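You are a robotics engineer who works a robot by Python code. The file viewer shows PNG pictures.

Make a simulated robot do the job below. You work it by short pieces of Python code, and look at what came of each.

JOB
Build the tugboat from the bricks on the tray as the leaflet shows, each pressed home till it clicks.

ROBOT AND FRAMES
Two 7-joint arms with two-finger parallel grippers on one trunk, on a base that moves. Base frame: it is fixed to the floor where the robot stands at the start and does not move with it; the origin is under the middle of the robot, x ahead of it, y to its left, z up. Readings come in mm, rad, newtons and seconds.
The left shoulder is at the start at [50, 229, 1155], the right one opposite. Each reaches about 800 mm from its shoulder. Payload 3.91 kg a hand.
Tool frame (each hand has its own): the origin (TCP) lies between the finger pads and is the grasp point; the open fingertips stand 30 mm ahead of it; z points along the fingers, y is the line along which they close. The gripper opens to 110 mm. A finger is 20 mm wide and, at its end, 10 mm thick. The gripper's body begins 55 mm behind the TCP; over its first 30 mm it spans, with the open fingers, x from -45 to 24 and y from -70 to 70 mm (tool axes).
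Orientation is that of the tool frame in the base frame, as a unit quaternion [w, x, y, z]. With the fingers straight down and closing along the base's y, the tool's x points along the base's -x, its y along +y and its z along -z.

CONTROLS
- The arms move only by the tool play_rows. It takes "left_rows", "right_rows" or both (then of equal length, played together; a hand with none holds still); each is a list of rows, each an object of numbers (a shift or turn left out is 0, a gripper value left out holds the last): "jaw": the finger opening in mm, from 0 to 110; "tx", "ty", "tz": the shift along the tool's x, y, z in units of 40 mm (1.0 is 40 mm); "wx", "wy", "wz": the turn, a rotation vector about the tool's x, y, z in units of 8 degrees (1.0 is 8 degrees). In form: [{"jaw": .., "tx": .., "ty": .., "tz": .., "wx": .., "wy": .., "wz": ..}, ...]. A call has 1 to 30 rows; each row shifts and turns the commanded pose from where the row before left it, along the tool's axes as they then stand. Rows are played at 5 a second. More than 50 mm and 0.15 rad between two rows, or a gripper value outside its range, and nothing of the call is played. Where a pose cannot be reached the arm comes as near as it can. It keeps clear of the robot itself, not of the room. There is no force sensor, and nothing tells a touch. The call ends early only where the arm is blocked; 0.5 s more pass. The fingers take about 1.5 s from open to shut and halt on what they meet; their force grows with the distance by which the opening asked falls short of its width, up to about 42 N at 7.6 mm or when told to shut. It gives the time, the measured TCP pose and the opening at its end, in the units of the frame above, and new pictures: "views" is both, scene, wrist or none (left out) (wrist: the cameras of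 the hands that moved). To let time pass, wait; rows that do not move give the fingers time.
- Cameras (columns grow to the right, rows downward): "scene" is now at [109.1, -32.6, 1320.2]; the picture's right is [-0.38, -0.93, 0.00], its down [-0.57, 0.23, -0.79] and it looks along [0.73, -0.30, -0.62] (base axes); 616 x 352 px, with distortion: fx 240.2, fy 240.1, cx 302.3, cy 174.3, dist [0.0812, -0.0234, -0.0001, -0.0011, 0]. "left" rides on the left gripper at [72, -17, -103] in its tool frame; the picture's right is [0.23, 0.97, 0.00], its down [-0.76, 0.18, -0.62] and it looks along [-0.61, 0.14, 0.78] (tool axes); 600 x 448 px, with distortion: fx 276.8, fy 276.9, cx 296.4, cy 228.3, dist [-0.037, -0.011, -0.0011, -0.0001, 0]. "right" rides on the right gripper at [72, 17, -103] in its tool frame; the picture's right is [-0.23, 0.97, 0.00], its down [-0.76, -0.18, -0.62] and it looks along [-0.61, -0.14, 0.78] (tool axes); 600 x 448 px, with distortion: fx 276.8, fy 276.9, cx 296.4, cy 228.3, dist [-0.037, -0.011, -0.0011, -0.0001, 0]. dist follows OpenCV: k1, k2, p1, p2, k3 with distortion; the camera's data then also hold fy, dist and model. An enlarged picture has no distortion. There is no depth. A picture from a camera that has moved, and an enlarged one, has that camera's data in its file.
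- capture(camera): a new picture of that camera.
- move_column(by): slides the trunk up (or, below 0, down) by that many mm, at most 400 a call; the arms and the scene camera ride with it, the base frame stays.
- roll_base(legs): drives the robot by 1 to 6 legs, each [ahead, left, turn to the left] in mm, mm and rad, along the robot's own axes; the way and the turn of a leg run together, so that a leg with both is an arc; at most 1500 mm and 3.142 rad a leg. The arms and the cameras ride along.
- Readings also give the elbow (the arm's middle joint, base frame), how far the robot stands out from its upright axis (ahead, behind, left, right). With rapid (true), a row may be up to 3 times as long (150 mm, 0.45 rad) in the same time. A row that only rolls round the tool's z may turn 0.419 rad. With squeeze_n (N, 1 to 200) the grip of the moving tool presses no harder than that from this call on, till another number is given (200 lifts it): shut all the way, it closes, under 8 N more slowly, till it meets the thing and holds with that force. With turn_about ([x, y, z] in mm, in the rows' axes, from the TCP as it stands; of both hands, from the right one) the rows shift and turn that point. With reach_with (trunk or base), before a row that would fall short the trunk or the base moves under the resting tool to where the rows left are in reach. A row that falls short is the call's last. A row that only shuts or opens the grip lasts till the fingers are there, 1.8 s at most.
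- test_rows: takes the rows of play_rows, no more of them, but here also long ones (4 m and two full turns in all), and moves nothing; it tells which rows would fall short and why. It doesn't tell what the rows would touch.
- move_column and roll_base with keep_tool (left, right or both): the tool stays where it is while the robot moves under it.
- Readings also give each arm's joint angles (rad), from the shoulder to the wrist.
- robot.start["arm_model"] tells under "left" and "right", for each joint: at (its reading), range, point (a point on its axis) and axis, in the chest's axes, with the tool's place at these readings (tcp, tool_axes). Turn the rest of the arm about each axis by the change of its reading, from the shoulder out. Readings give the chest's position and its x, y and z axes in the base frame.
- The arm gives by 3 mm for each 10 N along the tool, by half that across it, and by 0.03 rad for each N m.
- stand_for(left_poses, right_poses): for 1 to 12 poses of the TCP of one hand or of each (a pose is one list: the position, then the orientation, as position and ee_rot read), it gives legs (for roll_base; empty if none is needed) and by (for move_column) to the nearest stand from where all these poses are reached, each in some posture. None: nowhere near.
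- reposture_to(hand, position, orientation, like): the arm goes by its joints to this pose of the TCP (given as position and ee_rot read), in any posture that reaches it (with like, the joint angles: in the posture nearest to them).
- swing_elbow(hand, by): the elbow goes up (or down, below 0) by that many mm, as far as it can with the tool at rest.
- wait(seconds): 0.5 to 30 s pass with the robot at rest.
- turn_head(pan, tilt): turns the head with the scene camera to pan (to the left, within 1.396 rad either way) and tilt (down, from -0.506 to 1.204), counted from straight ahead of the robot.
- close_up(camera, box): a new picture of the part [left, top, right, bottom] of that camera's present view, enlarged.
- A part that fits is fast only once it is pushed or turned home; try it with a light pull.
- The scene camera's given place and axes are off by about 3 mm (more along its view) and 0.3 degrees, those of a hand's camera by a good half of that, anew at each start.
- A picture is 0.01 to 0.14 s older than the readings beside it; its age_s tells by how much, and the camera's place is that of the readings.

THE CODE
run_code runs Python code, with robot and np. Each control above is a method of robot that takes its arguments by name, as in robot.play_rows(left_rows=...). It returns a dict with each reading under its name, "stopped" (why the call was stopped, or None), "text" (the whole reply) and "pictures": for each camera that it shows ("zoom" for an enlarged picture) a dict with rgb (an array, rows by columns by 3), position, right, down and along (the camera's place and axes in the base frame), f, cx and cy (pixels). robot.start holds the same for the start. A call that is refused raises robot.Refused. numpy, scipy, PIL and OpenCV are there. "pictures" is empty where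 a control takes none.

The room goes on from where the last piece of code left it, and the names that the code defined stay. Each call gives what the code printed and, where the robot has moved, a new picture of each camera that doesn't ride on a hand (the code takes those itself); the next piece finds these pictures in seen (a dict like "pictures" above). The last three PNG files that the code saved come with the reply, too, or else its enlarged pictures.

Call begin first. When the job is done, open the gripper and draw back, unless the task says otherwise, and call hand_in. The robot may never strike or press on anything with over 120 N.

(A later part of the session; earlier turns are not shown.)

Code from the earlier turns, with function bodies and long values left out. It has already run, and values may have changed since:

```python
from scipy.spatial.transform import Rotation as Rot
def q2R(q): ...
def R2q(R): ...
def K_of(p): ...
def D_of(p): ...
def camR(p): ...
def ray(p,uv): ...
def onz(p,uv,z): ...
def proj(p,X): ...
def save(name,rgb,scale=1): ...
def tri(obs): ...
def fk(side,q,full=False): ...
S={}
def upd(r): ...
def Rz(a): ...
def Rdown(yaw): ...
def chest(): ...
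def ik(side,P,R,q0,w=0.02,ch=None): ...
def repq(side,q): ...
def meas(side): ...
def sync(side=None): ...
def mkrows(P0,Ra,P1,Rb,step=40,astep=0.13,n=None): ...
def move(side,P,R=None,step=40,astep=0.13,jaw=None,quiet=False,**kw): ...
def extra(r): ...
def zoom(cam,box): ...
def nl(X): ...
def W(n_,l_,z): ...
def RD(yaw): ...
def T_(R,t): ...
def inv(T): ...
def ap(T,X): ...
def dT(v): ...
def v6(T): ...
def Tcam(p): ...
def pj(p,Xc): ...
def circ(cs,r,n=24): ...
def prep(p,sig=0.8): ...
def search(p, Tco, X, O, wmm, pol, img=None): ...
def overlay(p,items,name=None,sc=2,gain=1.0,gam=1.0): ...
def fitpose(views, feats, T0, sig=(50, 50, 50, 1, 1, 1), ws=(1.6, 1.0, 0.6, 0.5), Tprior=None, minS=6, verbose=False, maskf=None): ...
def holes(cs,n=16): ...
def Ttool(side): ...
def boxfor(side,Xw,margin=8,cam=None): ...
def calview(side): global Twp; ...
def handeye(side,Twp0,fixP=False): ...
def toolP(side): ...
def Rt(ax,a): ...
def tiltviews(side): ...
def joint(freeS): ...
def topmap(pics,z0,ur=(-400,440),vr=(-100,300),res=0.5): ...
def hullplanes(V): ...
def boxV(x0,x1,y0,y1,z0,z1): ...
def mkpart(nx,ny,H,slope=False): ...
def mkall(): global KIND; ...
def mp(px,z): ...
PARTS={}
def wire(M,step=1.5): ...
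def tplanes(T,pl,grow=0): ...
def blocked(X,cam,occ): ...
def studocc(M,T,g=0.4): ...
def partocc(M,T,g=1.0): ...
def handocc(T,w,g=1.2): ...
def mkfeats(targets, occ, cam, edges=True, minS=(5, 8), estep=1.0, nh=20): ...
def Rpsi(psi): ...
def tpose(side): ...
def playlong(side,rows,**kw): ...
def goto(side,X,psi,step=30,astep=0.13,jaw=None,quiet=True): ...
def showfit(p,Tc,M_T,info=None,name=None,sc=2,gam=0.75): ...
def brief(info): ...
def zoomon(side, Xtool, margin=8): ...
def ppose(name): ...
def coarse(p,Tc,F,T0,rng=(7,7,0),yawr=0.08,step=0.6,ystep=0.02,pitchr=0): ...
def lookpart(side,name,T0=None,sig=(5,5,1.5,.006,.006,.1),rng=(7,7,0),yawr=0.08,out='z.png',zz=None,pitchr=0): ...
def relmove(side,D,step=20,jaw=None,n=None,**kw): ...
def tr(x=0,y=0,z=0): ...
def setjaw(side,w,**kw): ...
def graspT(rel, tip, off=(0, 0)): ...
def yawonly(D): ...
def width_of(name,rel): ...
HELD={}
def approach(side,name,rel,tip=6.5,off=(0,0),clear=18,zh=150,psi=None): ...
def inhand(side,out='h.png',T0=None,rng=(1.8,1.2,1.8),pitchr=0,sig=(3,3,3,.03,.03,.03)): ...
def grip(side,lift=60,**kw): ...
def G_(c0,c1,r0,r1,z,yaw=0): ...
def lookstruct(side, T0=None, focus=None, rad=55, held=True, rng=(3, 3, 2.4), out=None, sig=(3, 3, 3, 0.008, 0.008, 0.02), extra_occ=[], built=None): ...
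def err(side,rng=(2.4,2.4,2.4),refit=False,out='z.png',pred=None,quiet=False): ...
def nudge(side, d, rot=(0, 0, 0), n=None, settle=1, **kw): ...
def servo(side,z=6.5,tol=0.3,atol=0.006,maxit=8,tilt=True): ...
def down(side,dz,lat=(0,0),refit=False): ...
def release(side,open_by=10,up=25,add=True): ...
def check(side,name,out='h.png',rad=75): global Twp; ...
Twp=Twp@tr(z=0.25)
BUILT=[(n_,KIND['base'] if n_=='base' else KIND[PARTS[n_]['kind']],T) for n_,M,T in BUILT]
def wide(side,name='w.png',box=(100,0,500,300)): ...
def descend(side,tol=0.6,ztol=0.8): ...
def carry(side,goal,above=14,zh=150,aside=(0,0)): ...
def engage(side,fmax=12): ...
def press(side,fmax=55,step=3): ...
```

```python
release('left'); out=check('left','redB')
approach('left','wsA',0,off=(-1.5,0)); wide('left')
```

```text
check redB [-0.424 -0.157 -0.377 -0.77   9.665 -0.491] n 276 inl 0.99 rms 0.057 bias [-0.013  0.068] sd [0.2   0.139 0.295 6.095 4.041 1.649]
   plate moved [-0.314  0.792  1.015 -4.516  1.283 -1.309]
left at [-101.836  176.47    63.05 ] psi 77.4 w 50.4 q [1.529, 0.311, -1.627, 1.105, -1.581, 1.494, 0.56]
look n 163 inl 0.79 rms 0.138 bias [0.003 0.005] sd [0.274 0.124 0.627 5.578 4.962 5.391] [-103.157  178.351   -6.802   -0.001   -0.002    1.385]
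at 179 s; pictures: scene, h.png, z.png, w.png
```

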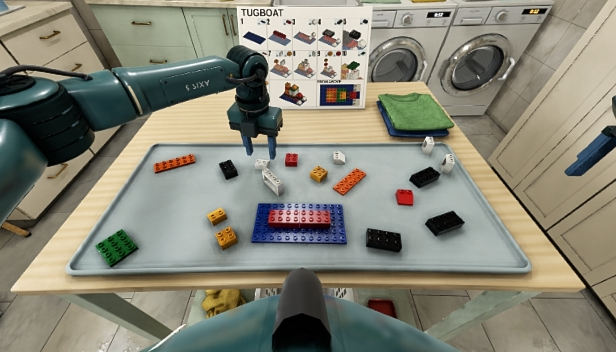

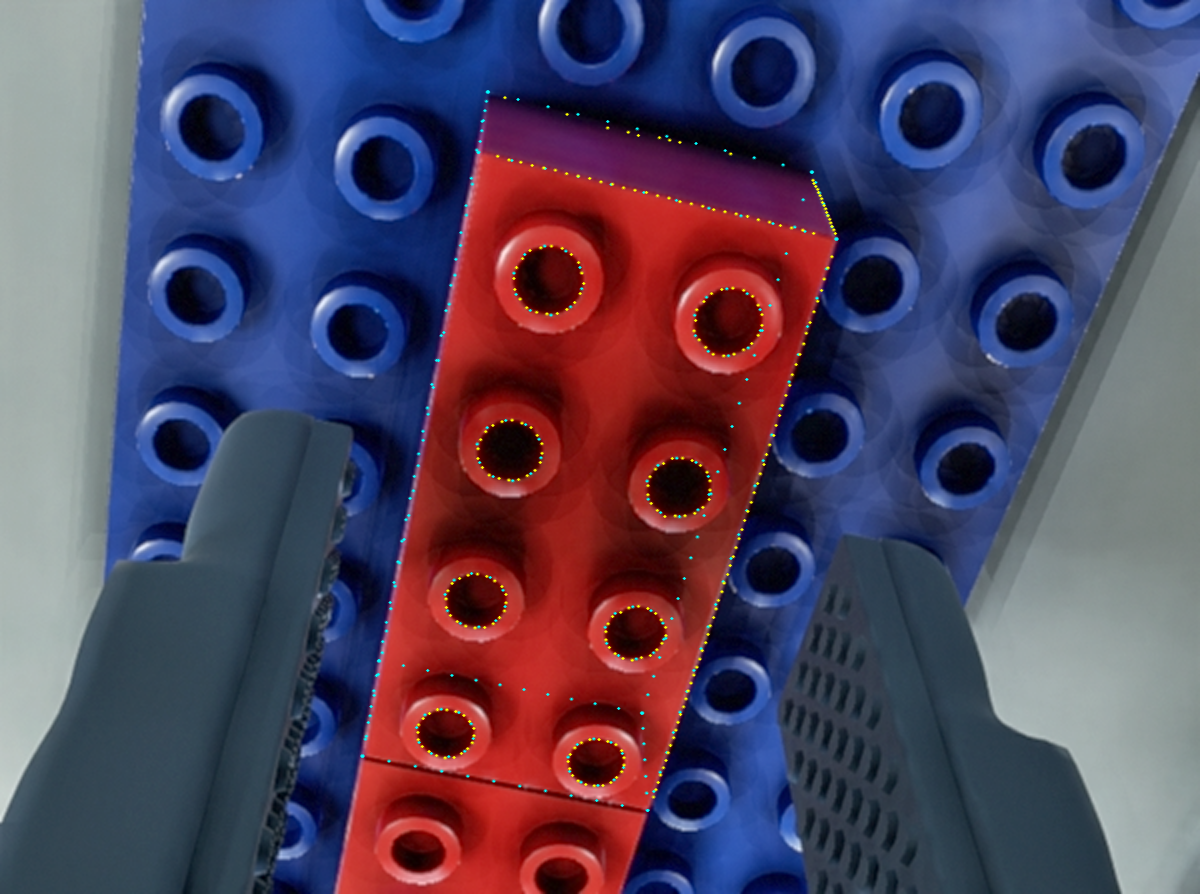

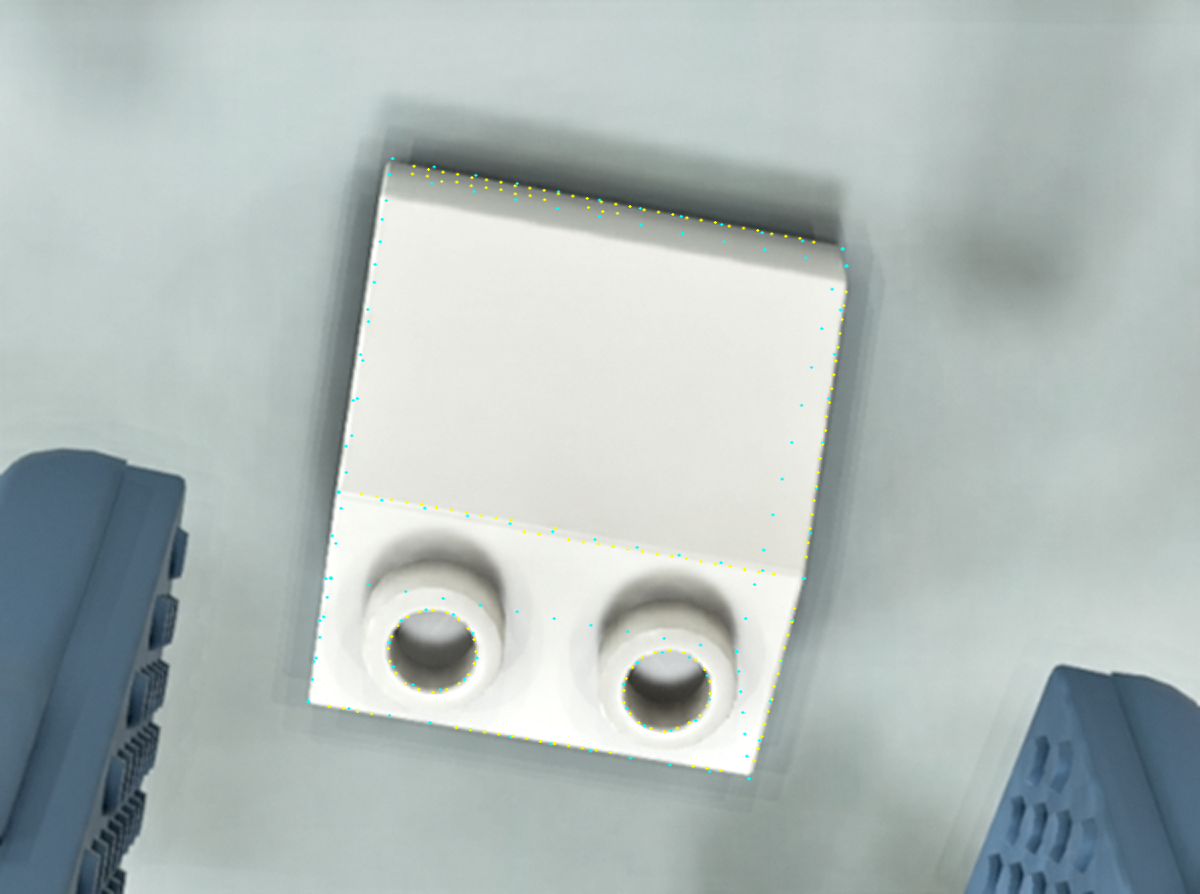

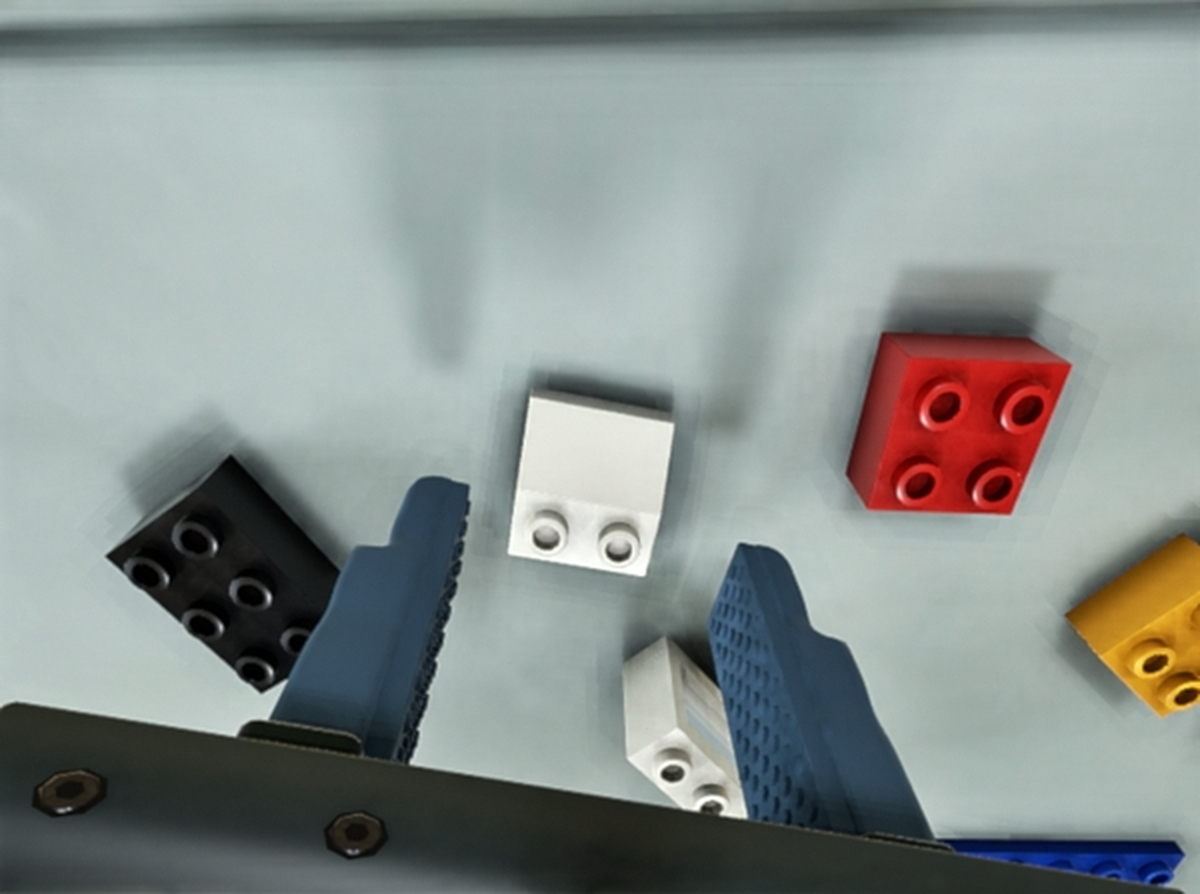

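```python
h=HELD['left']; zz=h['look']['p']; T0=h['T']
for LIP in (5.5,6.0,6.4,6.8,7.2,7.7,8.2):
    mkall(); T,info=lookpart('left','wsA',T0=T0,zz=zz,rng=(0.6,0.6,0),yawr=0,out=None); print(LIP,brief(info),T[:3,3])
```

```text
5.5 n 178 inl 0.94 rms 0.078 bias [0.024 0.09 ] sd [0.249 0.101 0.571 5.367 4.645 4.273] [ 1.079 -1.252 70.455]
6.0 n 195 inl 0.83 rms 0.095 bias [0.029 0.082] sd [0.244 0.104 0.562 5.39  4.713 4.48 ] [ 0.993 -1.23  70.627]
6.4 n 203 inl 0.97 rms 0.082 bias [0.03 0.09] sd [0.241 0.098 0.554 5.266 4.631 4.031] [ 0.971 -1.246 70.667]
6.8 n 213 inl 0.95 rms 0.069 bias [0.024 0.062] sd [0.252 0.099 0.58  5.249 4.6   3.835] [ 1.099 -1.28  70.426]
7.2 n 216 inl 0.86 rms 0.059 bias [0.011 0.   ] sd [0.266 0.1   0.613 5.21  4.657 3.831] [ 1.373 -1.35  69.86 ]
7.7 n 214 inl 0.93 rms 0.085 bias [-0.004 -0.048] sd [0.26  0.1   0.597 5.258 4.686 3.986] [ 1.605 -1.428 69.372]
8.2 n 216 inl 0.79 rms 0.083 bias [ 0.    -0.048] sd [0.263 0.101 0.605 5.255 4.714 4.074] [ 1.543 -1.418 69.489]
at 179 s; pictures: none, as the robot has not moved
```

```python
LIP=6.9; mkall()
descend('left'); grip('left')
carry('left',G_(10,11,0,1,0,0),aside=(1.5,-1.5))
```

```text
above [-1.921 -0.173 27.302 -0.012]
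  low [-0.54  -0.496  1.424 -0.004] inl 1.00
  low [0.6   0.528 1.628 0.004] inl 1.00
  low [-0.027 -0.028  0.032  0.003] inl 1.00
  in hand: off nominal [-0.067  0.077 -0.079 -9.719 13.149 -3.554] w 30.5 n 153 inl 1.00 rms 0.052 bias [0.092 0.092] sd [ 0.246  0.221  0.431 12.452  7.077  8.305]
  in hand: off nominal [-0.307  0.051  0.082 -9.303 19.548 -4.3  ] w 30.5 n 153 inl 1.00 rms 0.042 bias [0.097 0.066] sd [ 0.25   0.229  0.427 12.722  6.833  8.32 ]
left at [ 80.42  -33.015  51.75 ] psi -0.2 w 30.5 q [1.522, 0.054, -1.67, 1.677, -1.628, 1.47, 0.04]
  in hand: off nominal [ 0.797  0.019 -1.345 -2.341  6.88   1.763] w 30.5 n 153 inl 0.95 rms 0.041 bias [ 0.056 -0.082] sd [ 0.24   0.215  0.431 12.241  6.855  8.035]
err [  4.233  -2.687  16.358  -3.151 -14.658  -6.012] | n 291 inl 0.99 rms 0.067 read [ 80.549 -33.073  51.75 ]
at 192 s; pictures: scene, h.png, z.png
```

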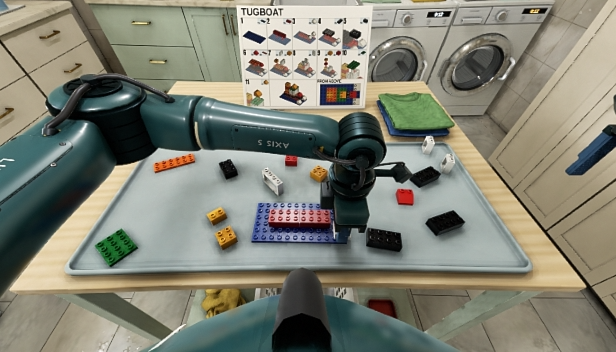

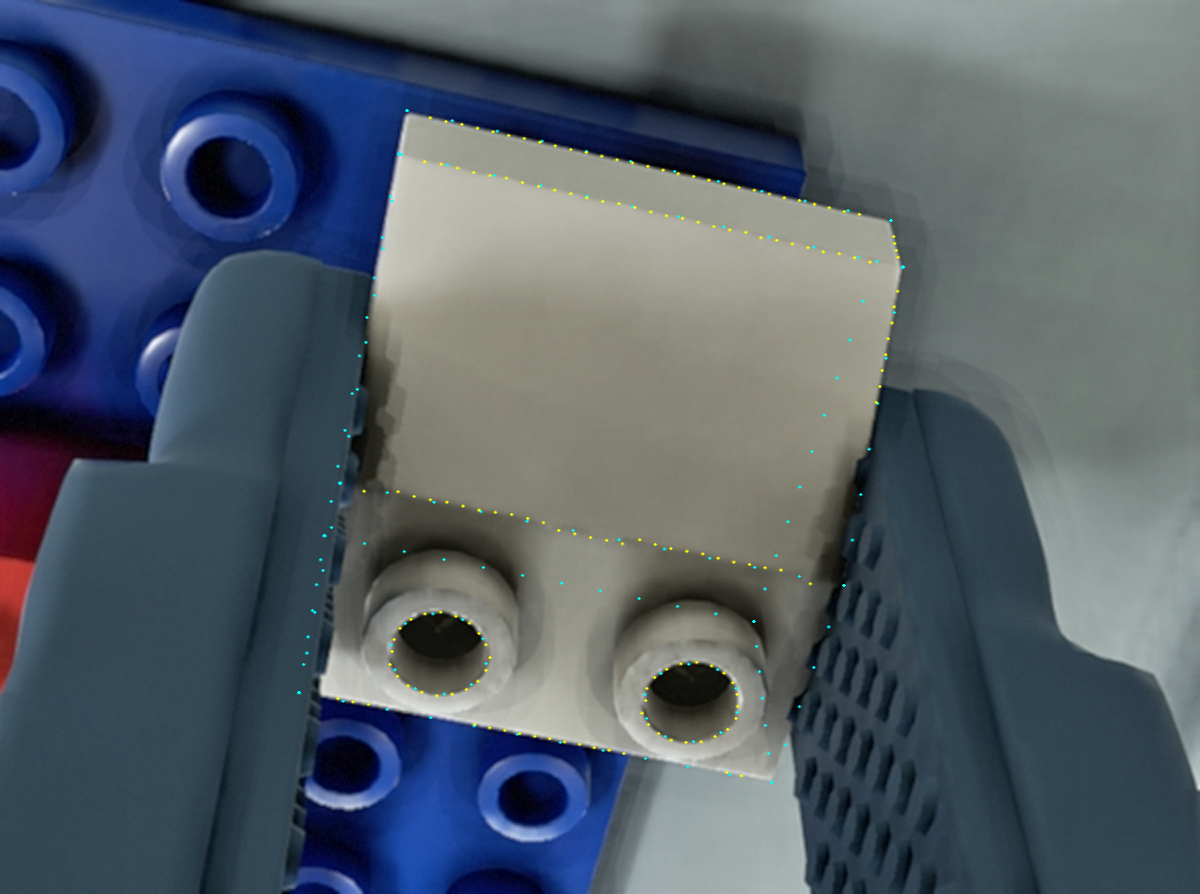

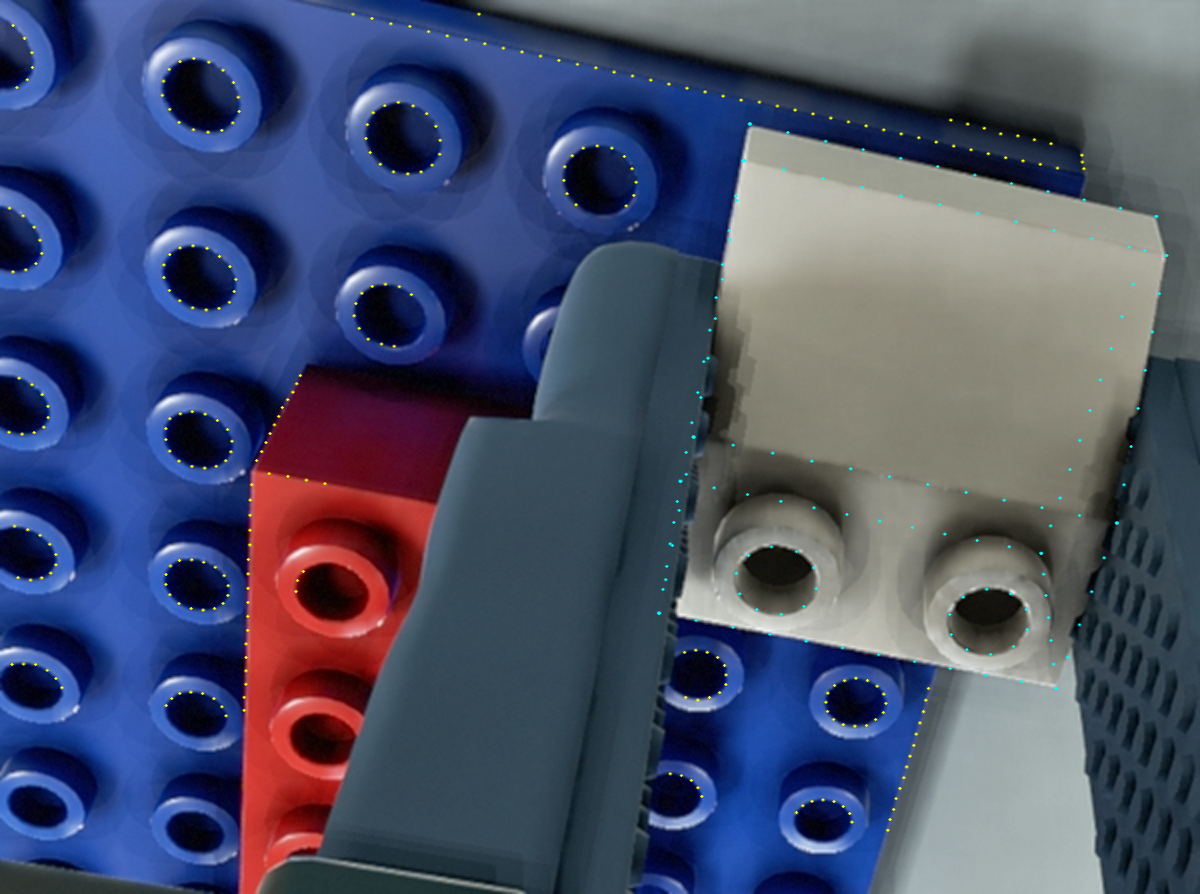

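```python
_mkpart=mkpart
def mkpart(nx,ny,H,slope=False):
    M=_mkpart(nx,ny,H,slope)
    if slope: M['Eall']=M['E']; M['E']=[e for e in M['E'] if not(abs(e[0][0])<1e-6 and abs(e[1][0])<1e-6)]
    return M
def inhand(side,out='h.png',rng=(1.2,0.6,1.2),rs=0.004,zz=None,free=False):
    h=HELD[side]; T0=h['T'].copy()
    if not free: T0[:3,:3]=h['G'][:3,:3]
    else: rs=0.05
    T,info=lookpart(side,h['name'],T0=T0,rng=rng,yawr=0.0,sig=(3,3,3,rs,rs,rs),out=out,zz=zz,pitchr=0.06 if free else 0)
    h['T']=T; h['info']=info; print('  in hand: off nominal',v6(T)[:3]-h['G'][:3,3],Rot.from_matrix(T[:3,:3]@h['G'][:3,:3].T).as_rotvec()*1e3,'w',S[side+'_width'],'n %d inl %.2f rms %.3f'%(info['n'],info['inl'],info['rms']),info['bias']); return T
h=HELD['left']; zl=h['look']['p']
for LIP in (6.4,6.8,7.2,7.6):
    mkall(); print(LIP); inhand('left')
    w0=S['left_width']; S['left_width']=50.4; T,info=lookpart('left','wsA',T0=T0,zz=zl,rng=(0.6,0.6,0),yawr=0,out=None); S['left_width']=w0; print('     tray',brief(info),T[:3,3])
```

```text
6.4
  in hand: off nominal [ 0.966  0.154 -1.382] [-1.458  2.642  1.416] w 30.5 n 126 inl 0.96 rms 0.107 [ 0.041 -0.085]
     tray n 187 inl 0.97 rms 0.089 bias [0.017 0.007] sd [0.3   0.103 0.684 5.256 4.992 4.155] [ 1.246 -1.311 70.089]
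6.8
  in hand: off nominal [ 1.063  0.09  -1.53 ] [-0.975  1.627  1.276] w 30.5 n 126 inl 1.00 rms 0.055 [ 0.037 -0.083]
     tray n 187 inl 1.00 rms 0.067 bias [ 0.014 -0.001] sd [0.293 0.102 0.674 5.24  4.878 3.906] [ 1.301 -1.326 69.988]
7.2
  in hand: off nominal [ 1.173  0.02  -1.706] [-0.494 -0.228  0.903] w 30.5 n 126 inl 0.99 rms 0.066 [ 0.031 -0.077]
     tray n 186 inl 1.00 rms 0.053 bias [ 0.009 -0.015] sd [0.291 0.101 0.671 5.2   4.85  3.845] [ 1.417 -1.361 69.766]
7.6
  in hand: off nominal [ 1.221 -0.013 -1.772] [ 0.109 -1.145  0.086] w 30.5 n 126 inl 0.92 rms 0.110 [ 0.027 -0.069]
     tray n 187 inl 0.99 rms 0.072 bias [ 0.    -0.026] sd [0.296 0.103 0.681 5.253 4.953 3.988] [ 1.517 -1.393 69.579]
at 192 s; pictures: h.png
```

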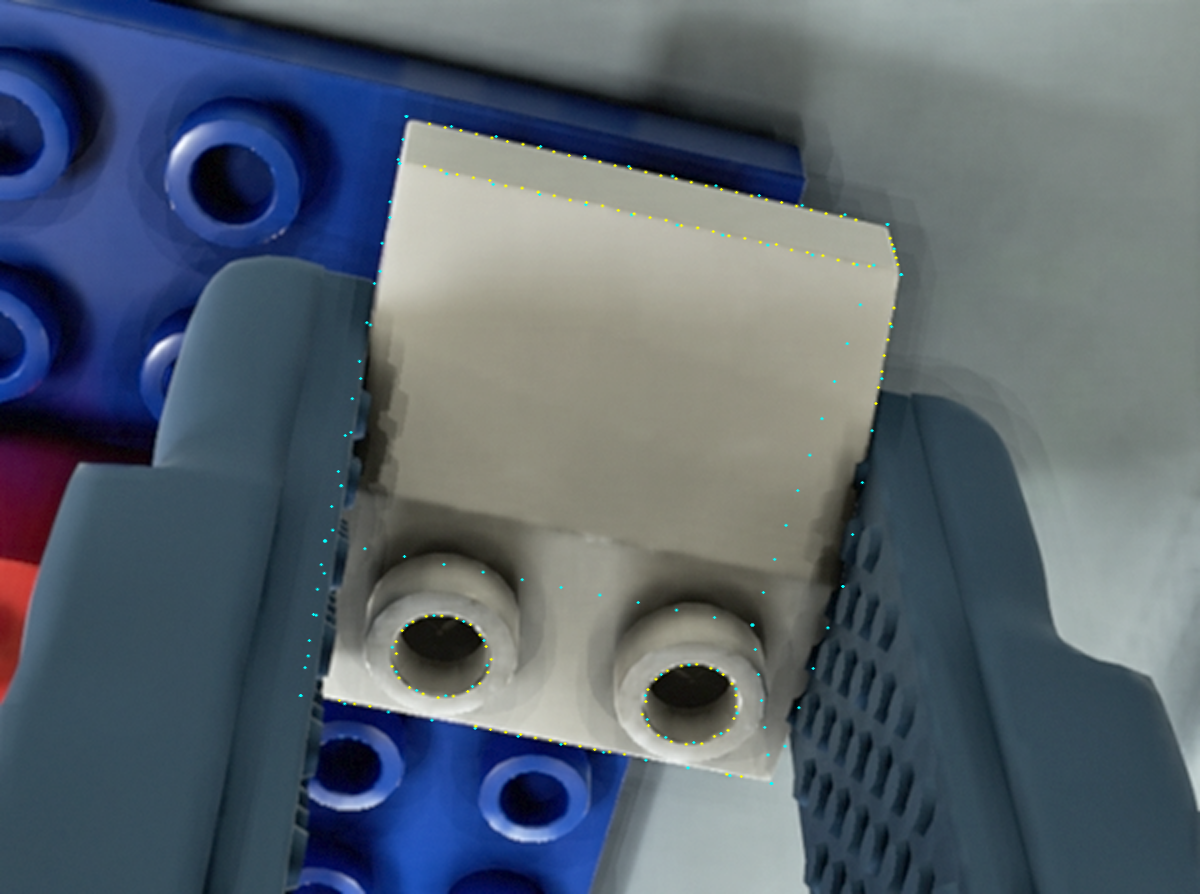

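```python
LIP=7.0; GAP=0.17; mkall()
BUILT=[(n_,KIND['base'] if n_=='base' else KIND[PARTS[n_]['kind']],T) for n_,M,T in BUILT]
_mkfeats=mkfeats
def mkfeats(targets,*a,**k):
    F=_mkfeats(targets,*a,**k)
    for f in F:
        if f['name']=='edges' and targets[0][0] is not KIND['base']: f['bias']=0.012
    return F
inhand('left'); err('left'); servo('left')
ok=engage('left') and press('left',fmax=40,step=2.5)
```

```text
in hand: off nominal [ 0.773  0.155 -1.026] [-0.528  1.424  0.968] w 30.5 n 127 inl 0.99 rms 0.050 [ 0.043 -0.001]
err [ 3.97  -2.732 16.028 -1.346 -9.033 -5.092] | n 291 inl 0.99 rms 0.065 read [ 80.549 -33.073  51.75 ]
err [ -0.176   0.638   6.319  -1.679 -10.874  -5.173] | n 211 inl 0.98 rms 0.069 read [ 76.258 -30.205  42.05 ]
err [-0.32  -0.153  6.44   3.744 -0.949  1.923] | n 218 inl 0.94 rms 0.053 read [ 76.    -30.089  42.85 ]
err [-0.298 -0.422  6.418  3.162  0.88   3.696] | n 219 inl 0.96 rms 0.068 read [ 76.    -30.089  42.85 ]
err [ 0.725  0.515  6.999  1.945  0.907 -3.434] | n 217 inl 0.98 rms 0.062 read [ 77.967 -30.2    42.65 ]
err [-0.301 -0.248  7.337  3.337  2.046  2.39 ] | n 228 inl 0.93 rms 0.061 read [ 77.358 -30.003  43.65 ]
err [-0.35  -0.368  6.38   3.304  1.733  3.348] | n 222 inl 0.96 rms 0.055 read [ 77.42  -31.583  40.15 ]
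err [0.532 0.012 6.411 2.518 0.983 2.337] | n 222 inl 0.97 rms 0.065 read [ 77.137 -30.835  41.75 ]
err [0.223 0.079 6.392 2.763 0.609 2.589] | n 220 inl 0.98 rms 0.062 read [ 77.009 -30.776  41.75 ]
err [0.221 0.145 6.131 2.935 0.306 2.956] | n 220 inl 0.99 rms 0.064 read [ 77.755 -29.639  40.85 ]
      commanded z 5.1  -> about 3 N
err [0.11  0.135 4.231 3.395 1.721 3.662] | n 200 inl 0.98 rms 0.050 read [ 77.803 -30.049  40.25 ]
      commanded z 3.8  -> about 1 N
err [-0.262 -0.054  3.062  4.108  3.183 -0.159] | n 197 inl 0.98 rms 0.056 read [ 77.628 -30.435  38.35 ]
      commanded z 2.5  -> about 2 N
err [-0.273 -0.046  2.745  4.729  2.36  -0.987] | n 192 inl 0.98 rms 0.058 read [ 77.628 -30.435  38.05 ]
      commanded z 1.2  -> about 5 N
engaged
  in hand: off nominal [ 0.777  0.131 -1.024] [-0.454  1.242  0.596] w 30.5 n 127 inl 1.00 rms 0.048 [ 0.032 -0.001]
err [-0.271 -0.044  2.545  4.644  3.161 -0.461] | n 189 inl 0.99 rms 0.059 read [ 78.055 -32.412  37.95 ]
      commanded z -1.3  -> about 13 N
  in hand: off nominal [ 0.78   0.129 -1.036] [-0.462  1.112  0.659] w 30.5 n 127 inl 1.00 rms 0.050 [ 0.033 -0.001]
err [-0.265 -0.024  0.291  4.454  1.733 -0.105] | n 189 inl 1.00 rms 0.054 read [ 76.867 -30.402  35.65 ]
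      commanded z -3.8  -> about 14 N
home
at 200 s; pictures: scene, h.png, z.png
```

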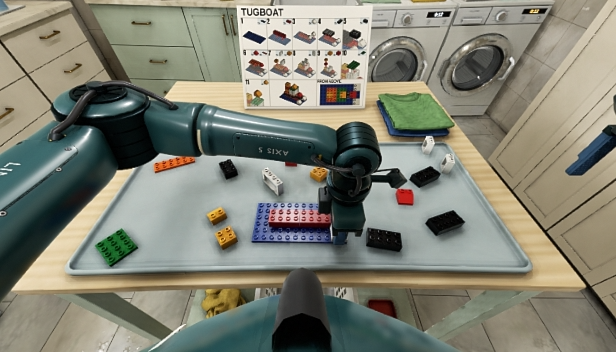

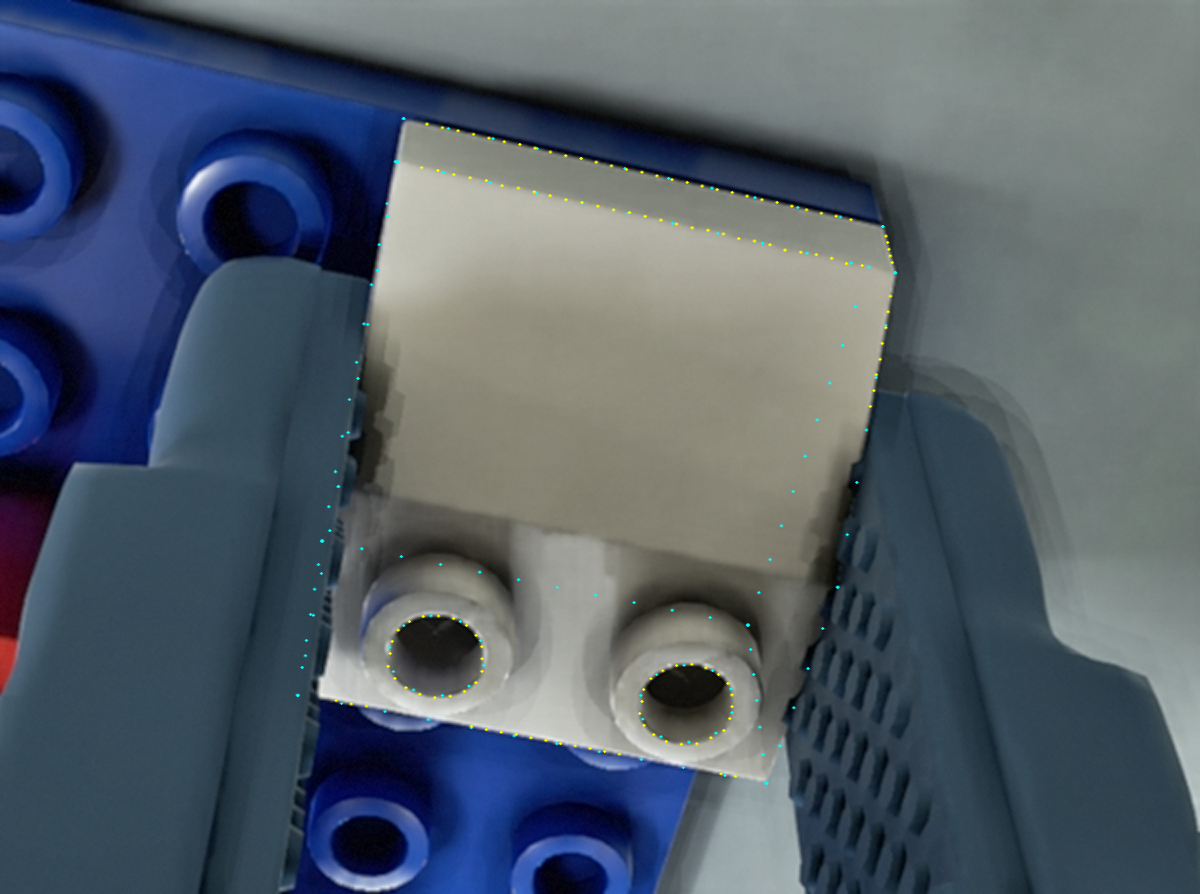

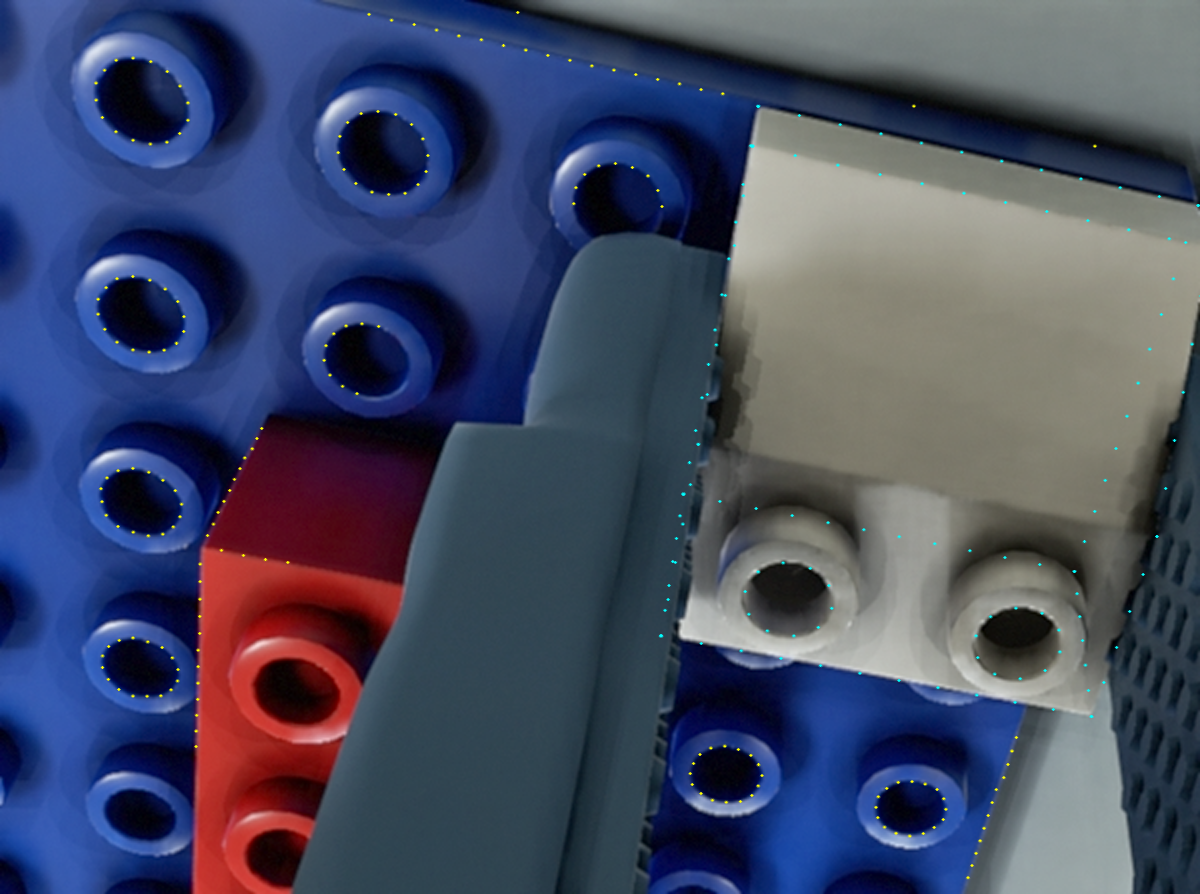

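```python
down('left',2.5,refit=True)
release('left'); out=check('left','wsA')
def park(side):
    X0,p0=tpose(side); goto(side,[X0[0],X0[1],max(X0[2],165)],p0)
    goto(side,[-400 if side=='left' else 410,-50,185],0 if side=='left' else np.pi,step=40)
park('left')
approach('right','wsB',np.pi,off=(-1.5,0)); wide('right')
```

```text
in hand: off nominal [ 0.752  0.145 -1.004] [-0.571  0.699  0.649] w 30.5 n 127 inl 1.00 rms 0.063 [ 0.034 -0.001]
err [-0.311 -0.047 -0.399  6.224 -0.107 -0.711] | n 186 inl 0.99 rms 0.055 read [ 77.16  -30.612  34.55 ]
      commanded z -6.3  -> about 20 N
check wsA [-0.317 -0.067 -0.431  2.422  0.132  1.267] n 153 inl 0.99 rms 0.046 bias [-0.017 -0.001] sd [0.133 0.167 0.334 9.209 7.573 5.647]
   plate moved [ -0.195  -0.389   0.334  -5.857   4.367 -22.837]
right at [100.798 202.937  63.95 ] psi 176.6 w 50.3 q [1.567, 0.208, -1.703, 0.913, -1.496, 1.461, -0.798]
look n 175 inl 0.99 rms 0.039 bias [-0.043 -0.001] sd [0.17  0.111 0.373 4.    2.468 3.451] [103.647 202.875  -7.687   0.001  -0.005  -0.064]
at 212 s; pictures: scene, h.png, z.png, w.png
```

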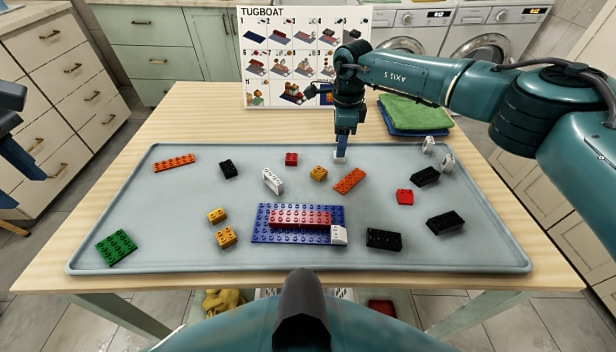

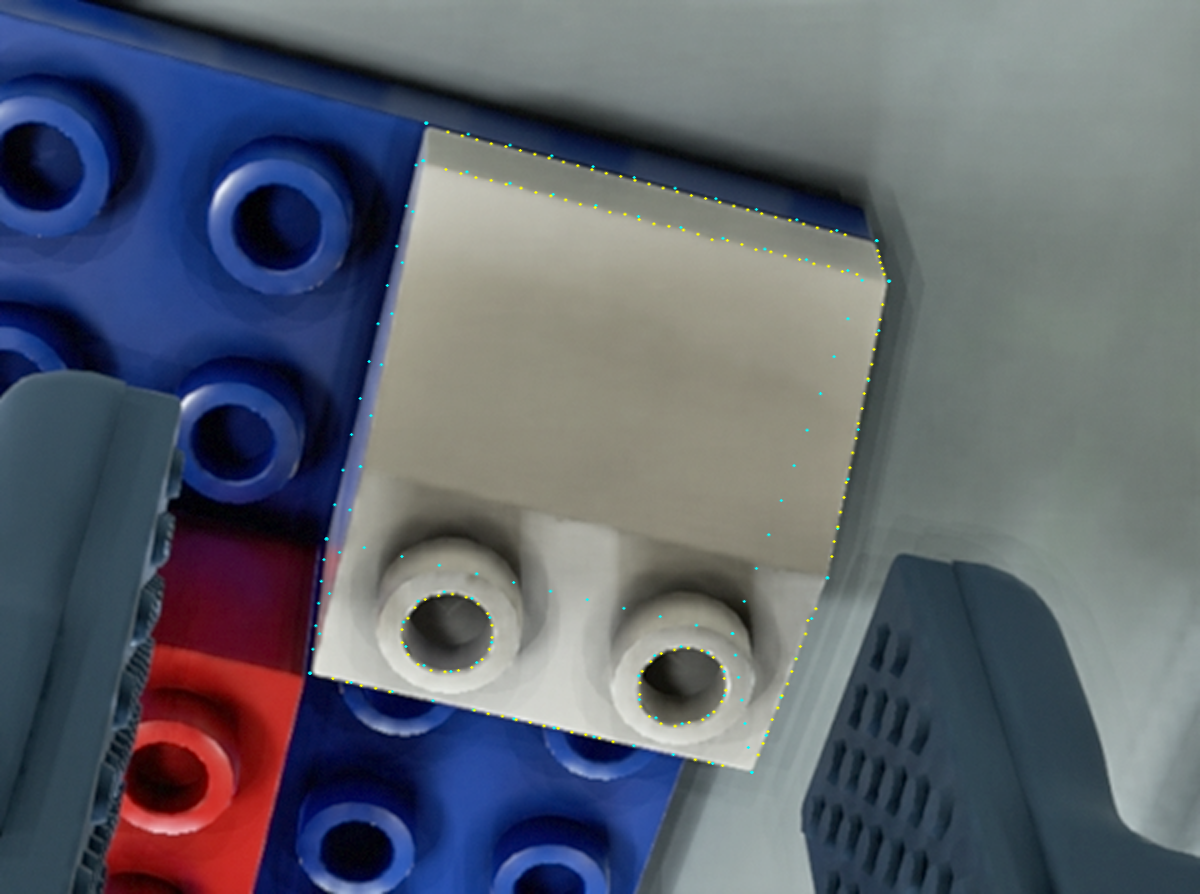

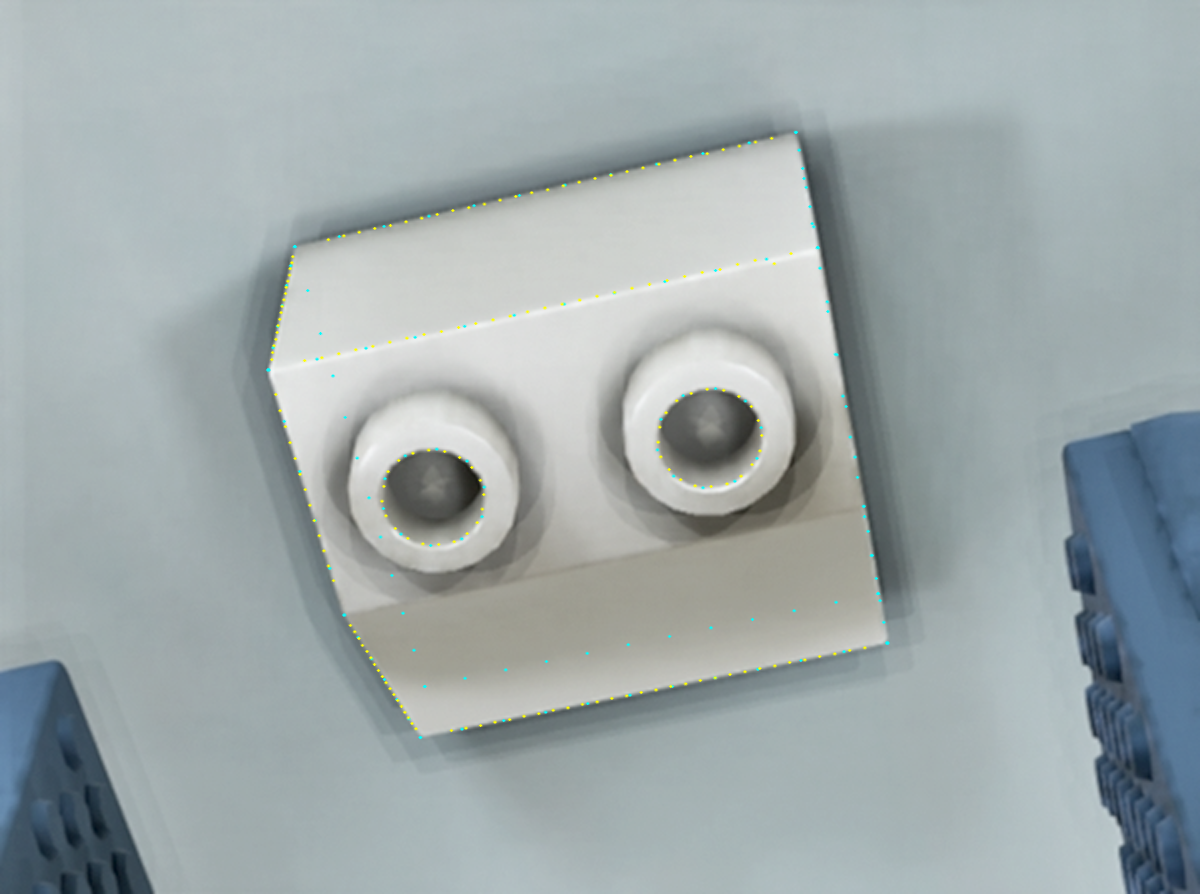

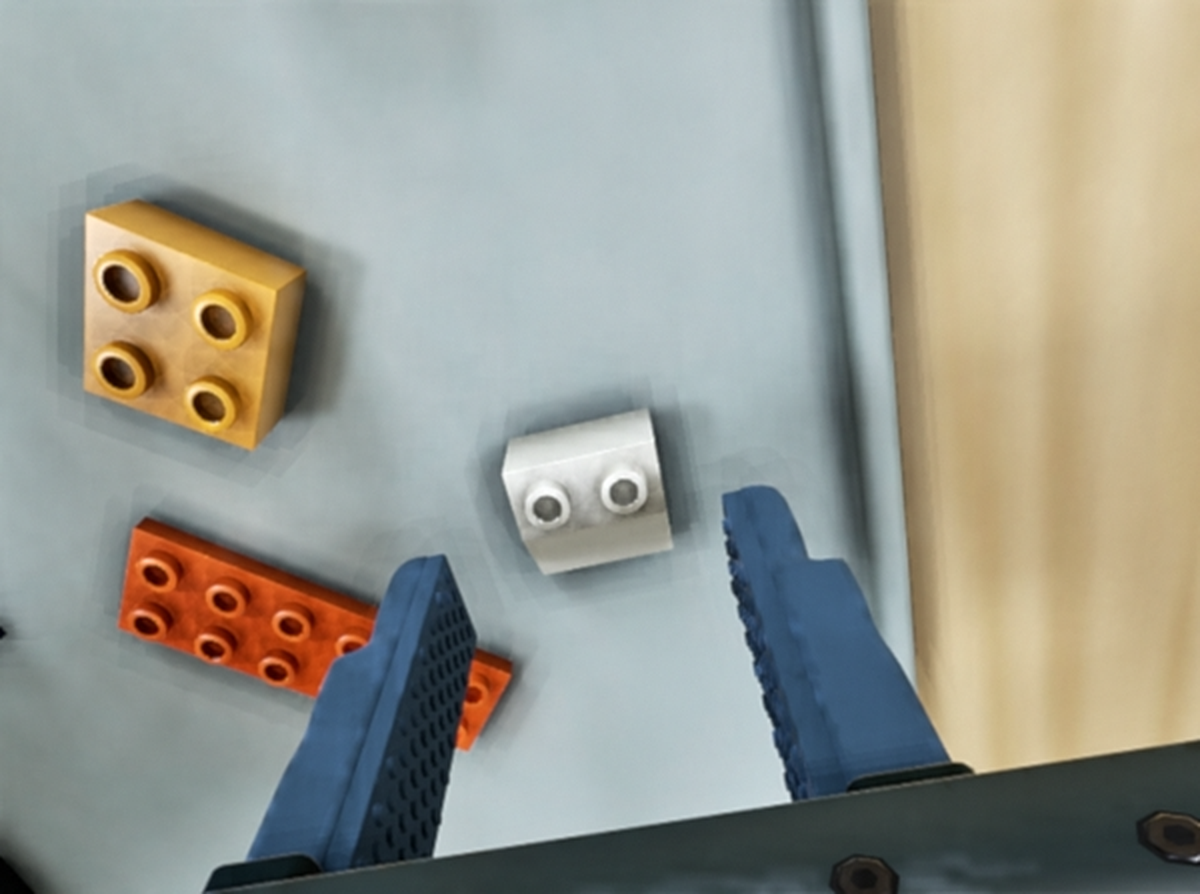

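```python
def flat(T,z): return T_(Rz(np.arctan2(T[1,0],T[0,0])),[T[0,3],T[1,3],z])
TP=Twp@dT(np.array([-0.2,-0.4,0,0,0,-0.0228]))
_lookstruct=lookstruct
def lookstruct(side,T0=None,**k):
    if T0 is None: T0=inv(Ttool(side))@TP
    return _lookstruct(side,T0=T0,**k)
def carry(side,goal,above=14,zh=150,aside=(0,0),rad=70):
    h=HELD[side]; h['goal']=goal; h['rad']=rad; Tt=inv(Twp)@TP@tr(aside[0],aside[1])@goal@inv(h['T']); a=np.arctan2(Tt[1,0],Tt[0,0])
    mid=np.radians(50) if side=='left' else np.radians(130); psi=a+2*np.pi*np.round((mid-a)/(2*np.pi))
    X0,p0=tpose(side); zh=max(zh,Tt[2,3]+above+30)
    goto(side,[X0[0],X0[1],zh],p0); goto(side,[Tt[0,3],Tt[1,3],zh],psi); goto(side,Tt[:3,3]+[0,0,above+10],psi,step=20); goto(side,Tt[:3,3]+[0,0,above],psi,step=6,quiet=False)
    playlong(side,[dict(tx=0)]*2)
    return err(side,refit=True)
def press(side,fmax=55,step=2.5):
    h=HELD[side]; prev=h['e'][2]; fpk=0
    while True:
        if h['e'][2]>0.8: fpk=(h['e'][2]-h['cz']+step)/0.3
        e=down(side,step,refit=True); f=(e[2]-h['cz'])/0.3
        if e[2]<0.8 and prev<0.8 and prev-e[2]<0.2 and f>=fpk: print('home'); return True
        if f>fmax: print('force limit; z',e[2]); return e[2]<0.4
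        prev=e[2]
def updTP(side,Ts):
    global TP
    TP=flat(Ttool(side)@Ts,Twp[2,3]); print('   plate now',v6(inv(Twp)@TP)[[0,1,5]])
def finish(side,open_by=10,up=25):
    h=HELD[side]; name=h['name']; updTP(side,h['Ts']); release(side,open_by,up)
    global LAST
    LAST=check(side,name); updTP(side,LAST[1])
descend('right'); grip('right')
carry('right',G_(10,11,4,5,0,0),aside=(1.5,1.5))
```

```text
above [ 0.244 -0.07  28.077  0.006]
  low [-0.088 -0.13   2.264 -0.001] inl 0.90
  low [ 0.389 -0.521 -0.654 -0.002] inl 0.88
  in hand: off nominal [ 0.234 -0.418 -0.486] [1.202 1.551 0.204] w 30.2 n 145 inl 0.98 rms 0.068 [-0.008 -0.001]
  in hand: off nominal [ 0.178 -0.43  -0.245] [1.57  3.059 0.286] w 30.2 n 144 inl 0.99 rms 0.064 [ 0.002 -0.002]
right at [78.318 31.083 51.05 ] psi 178.7 w 30.2 q [1.585, 0.482, -1.737, 1.801, -1.597, 1.414, -0.215]
  in hand: off nominal [ 0.37  -0.366 -0.648] [0.862 1.694 0.223] w 30.2 n 145 inl 0.99 rms 0.074 [-0.029 -0.001]
err [-0.882  2.318 14.406 -1.729 -0.861 -0.034] | n 479 inl 0.96 rms 0.084 read [78.201 30.826 50.95 ]
at 224 s; pictures: scene, h.png, z.png
```

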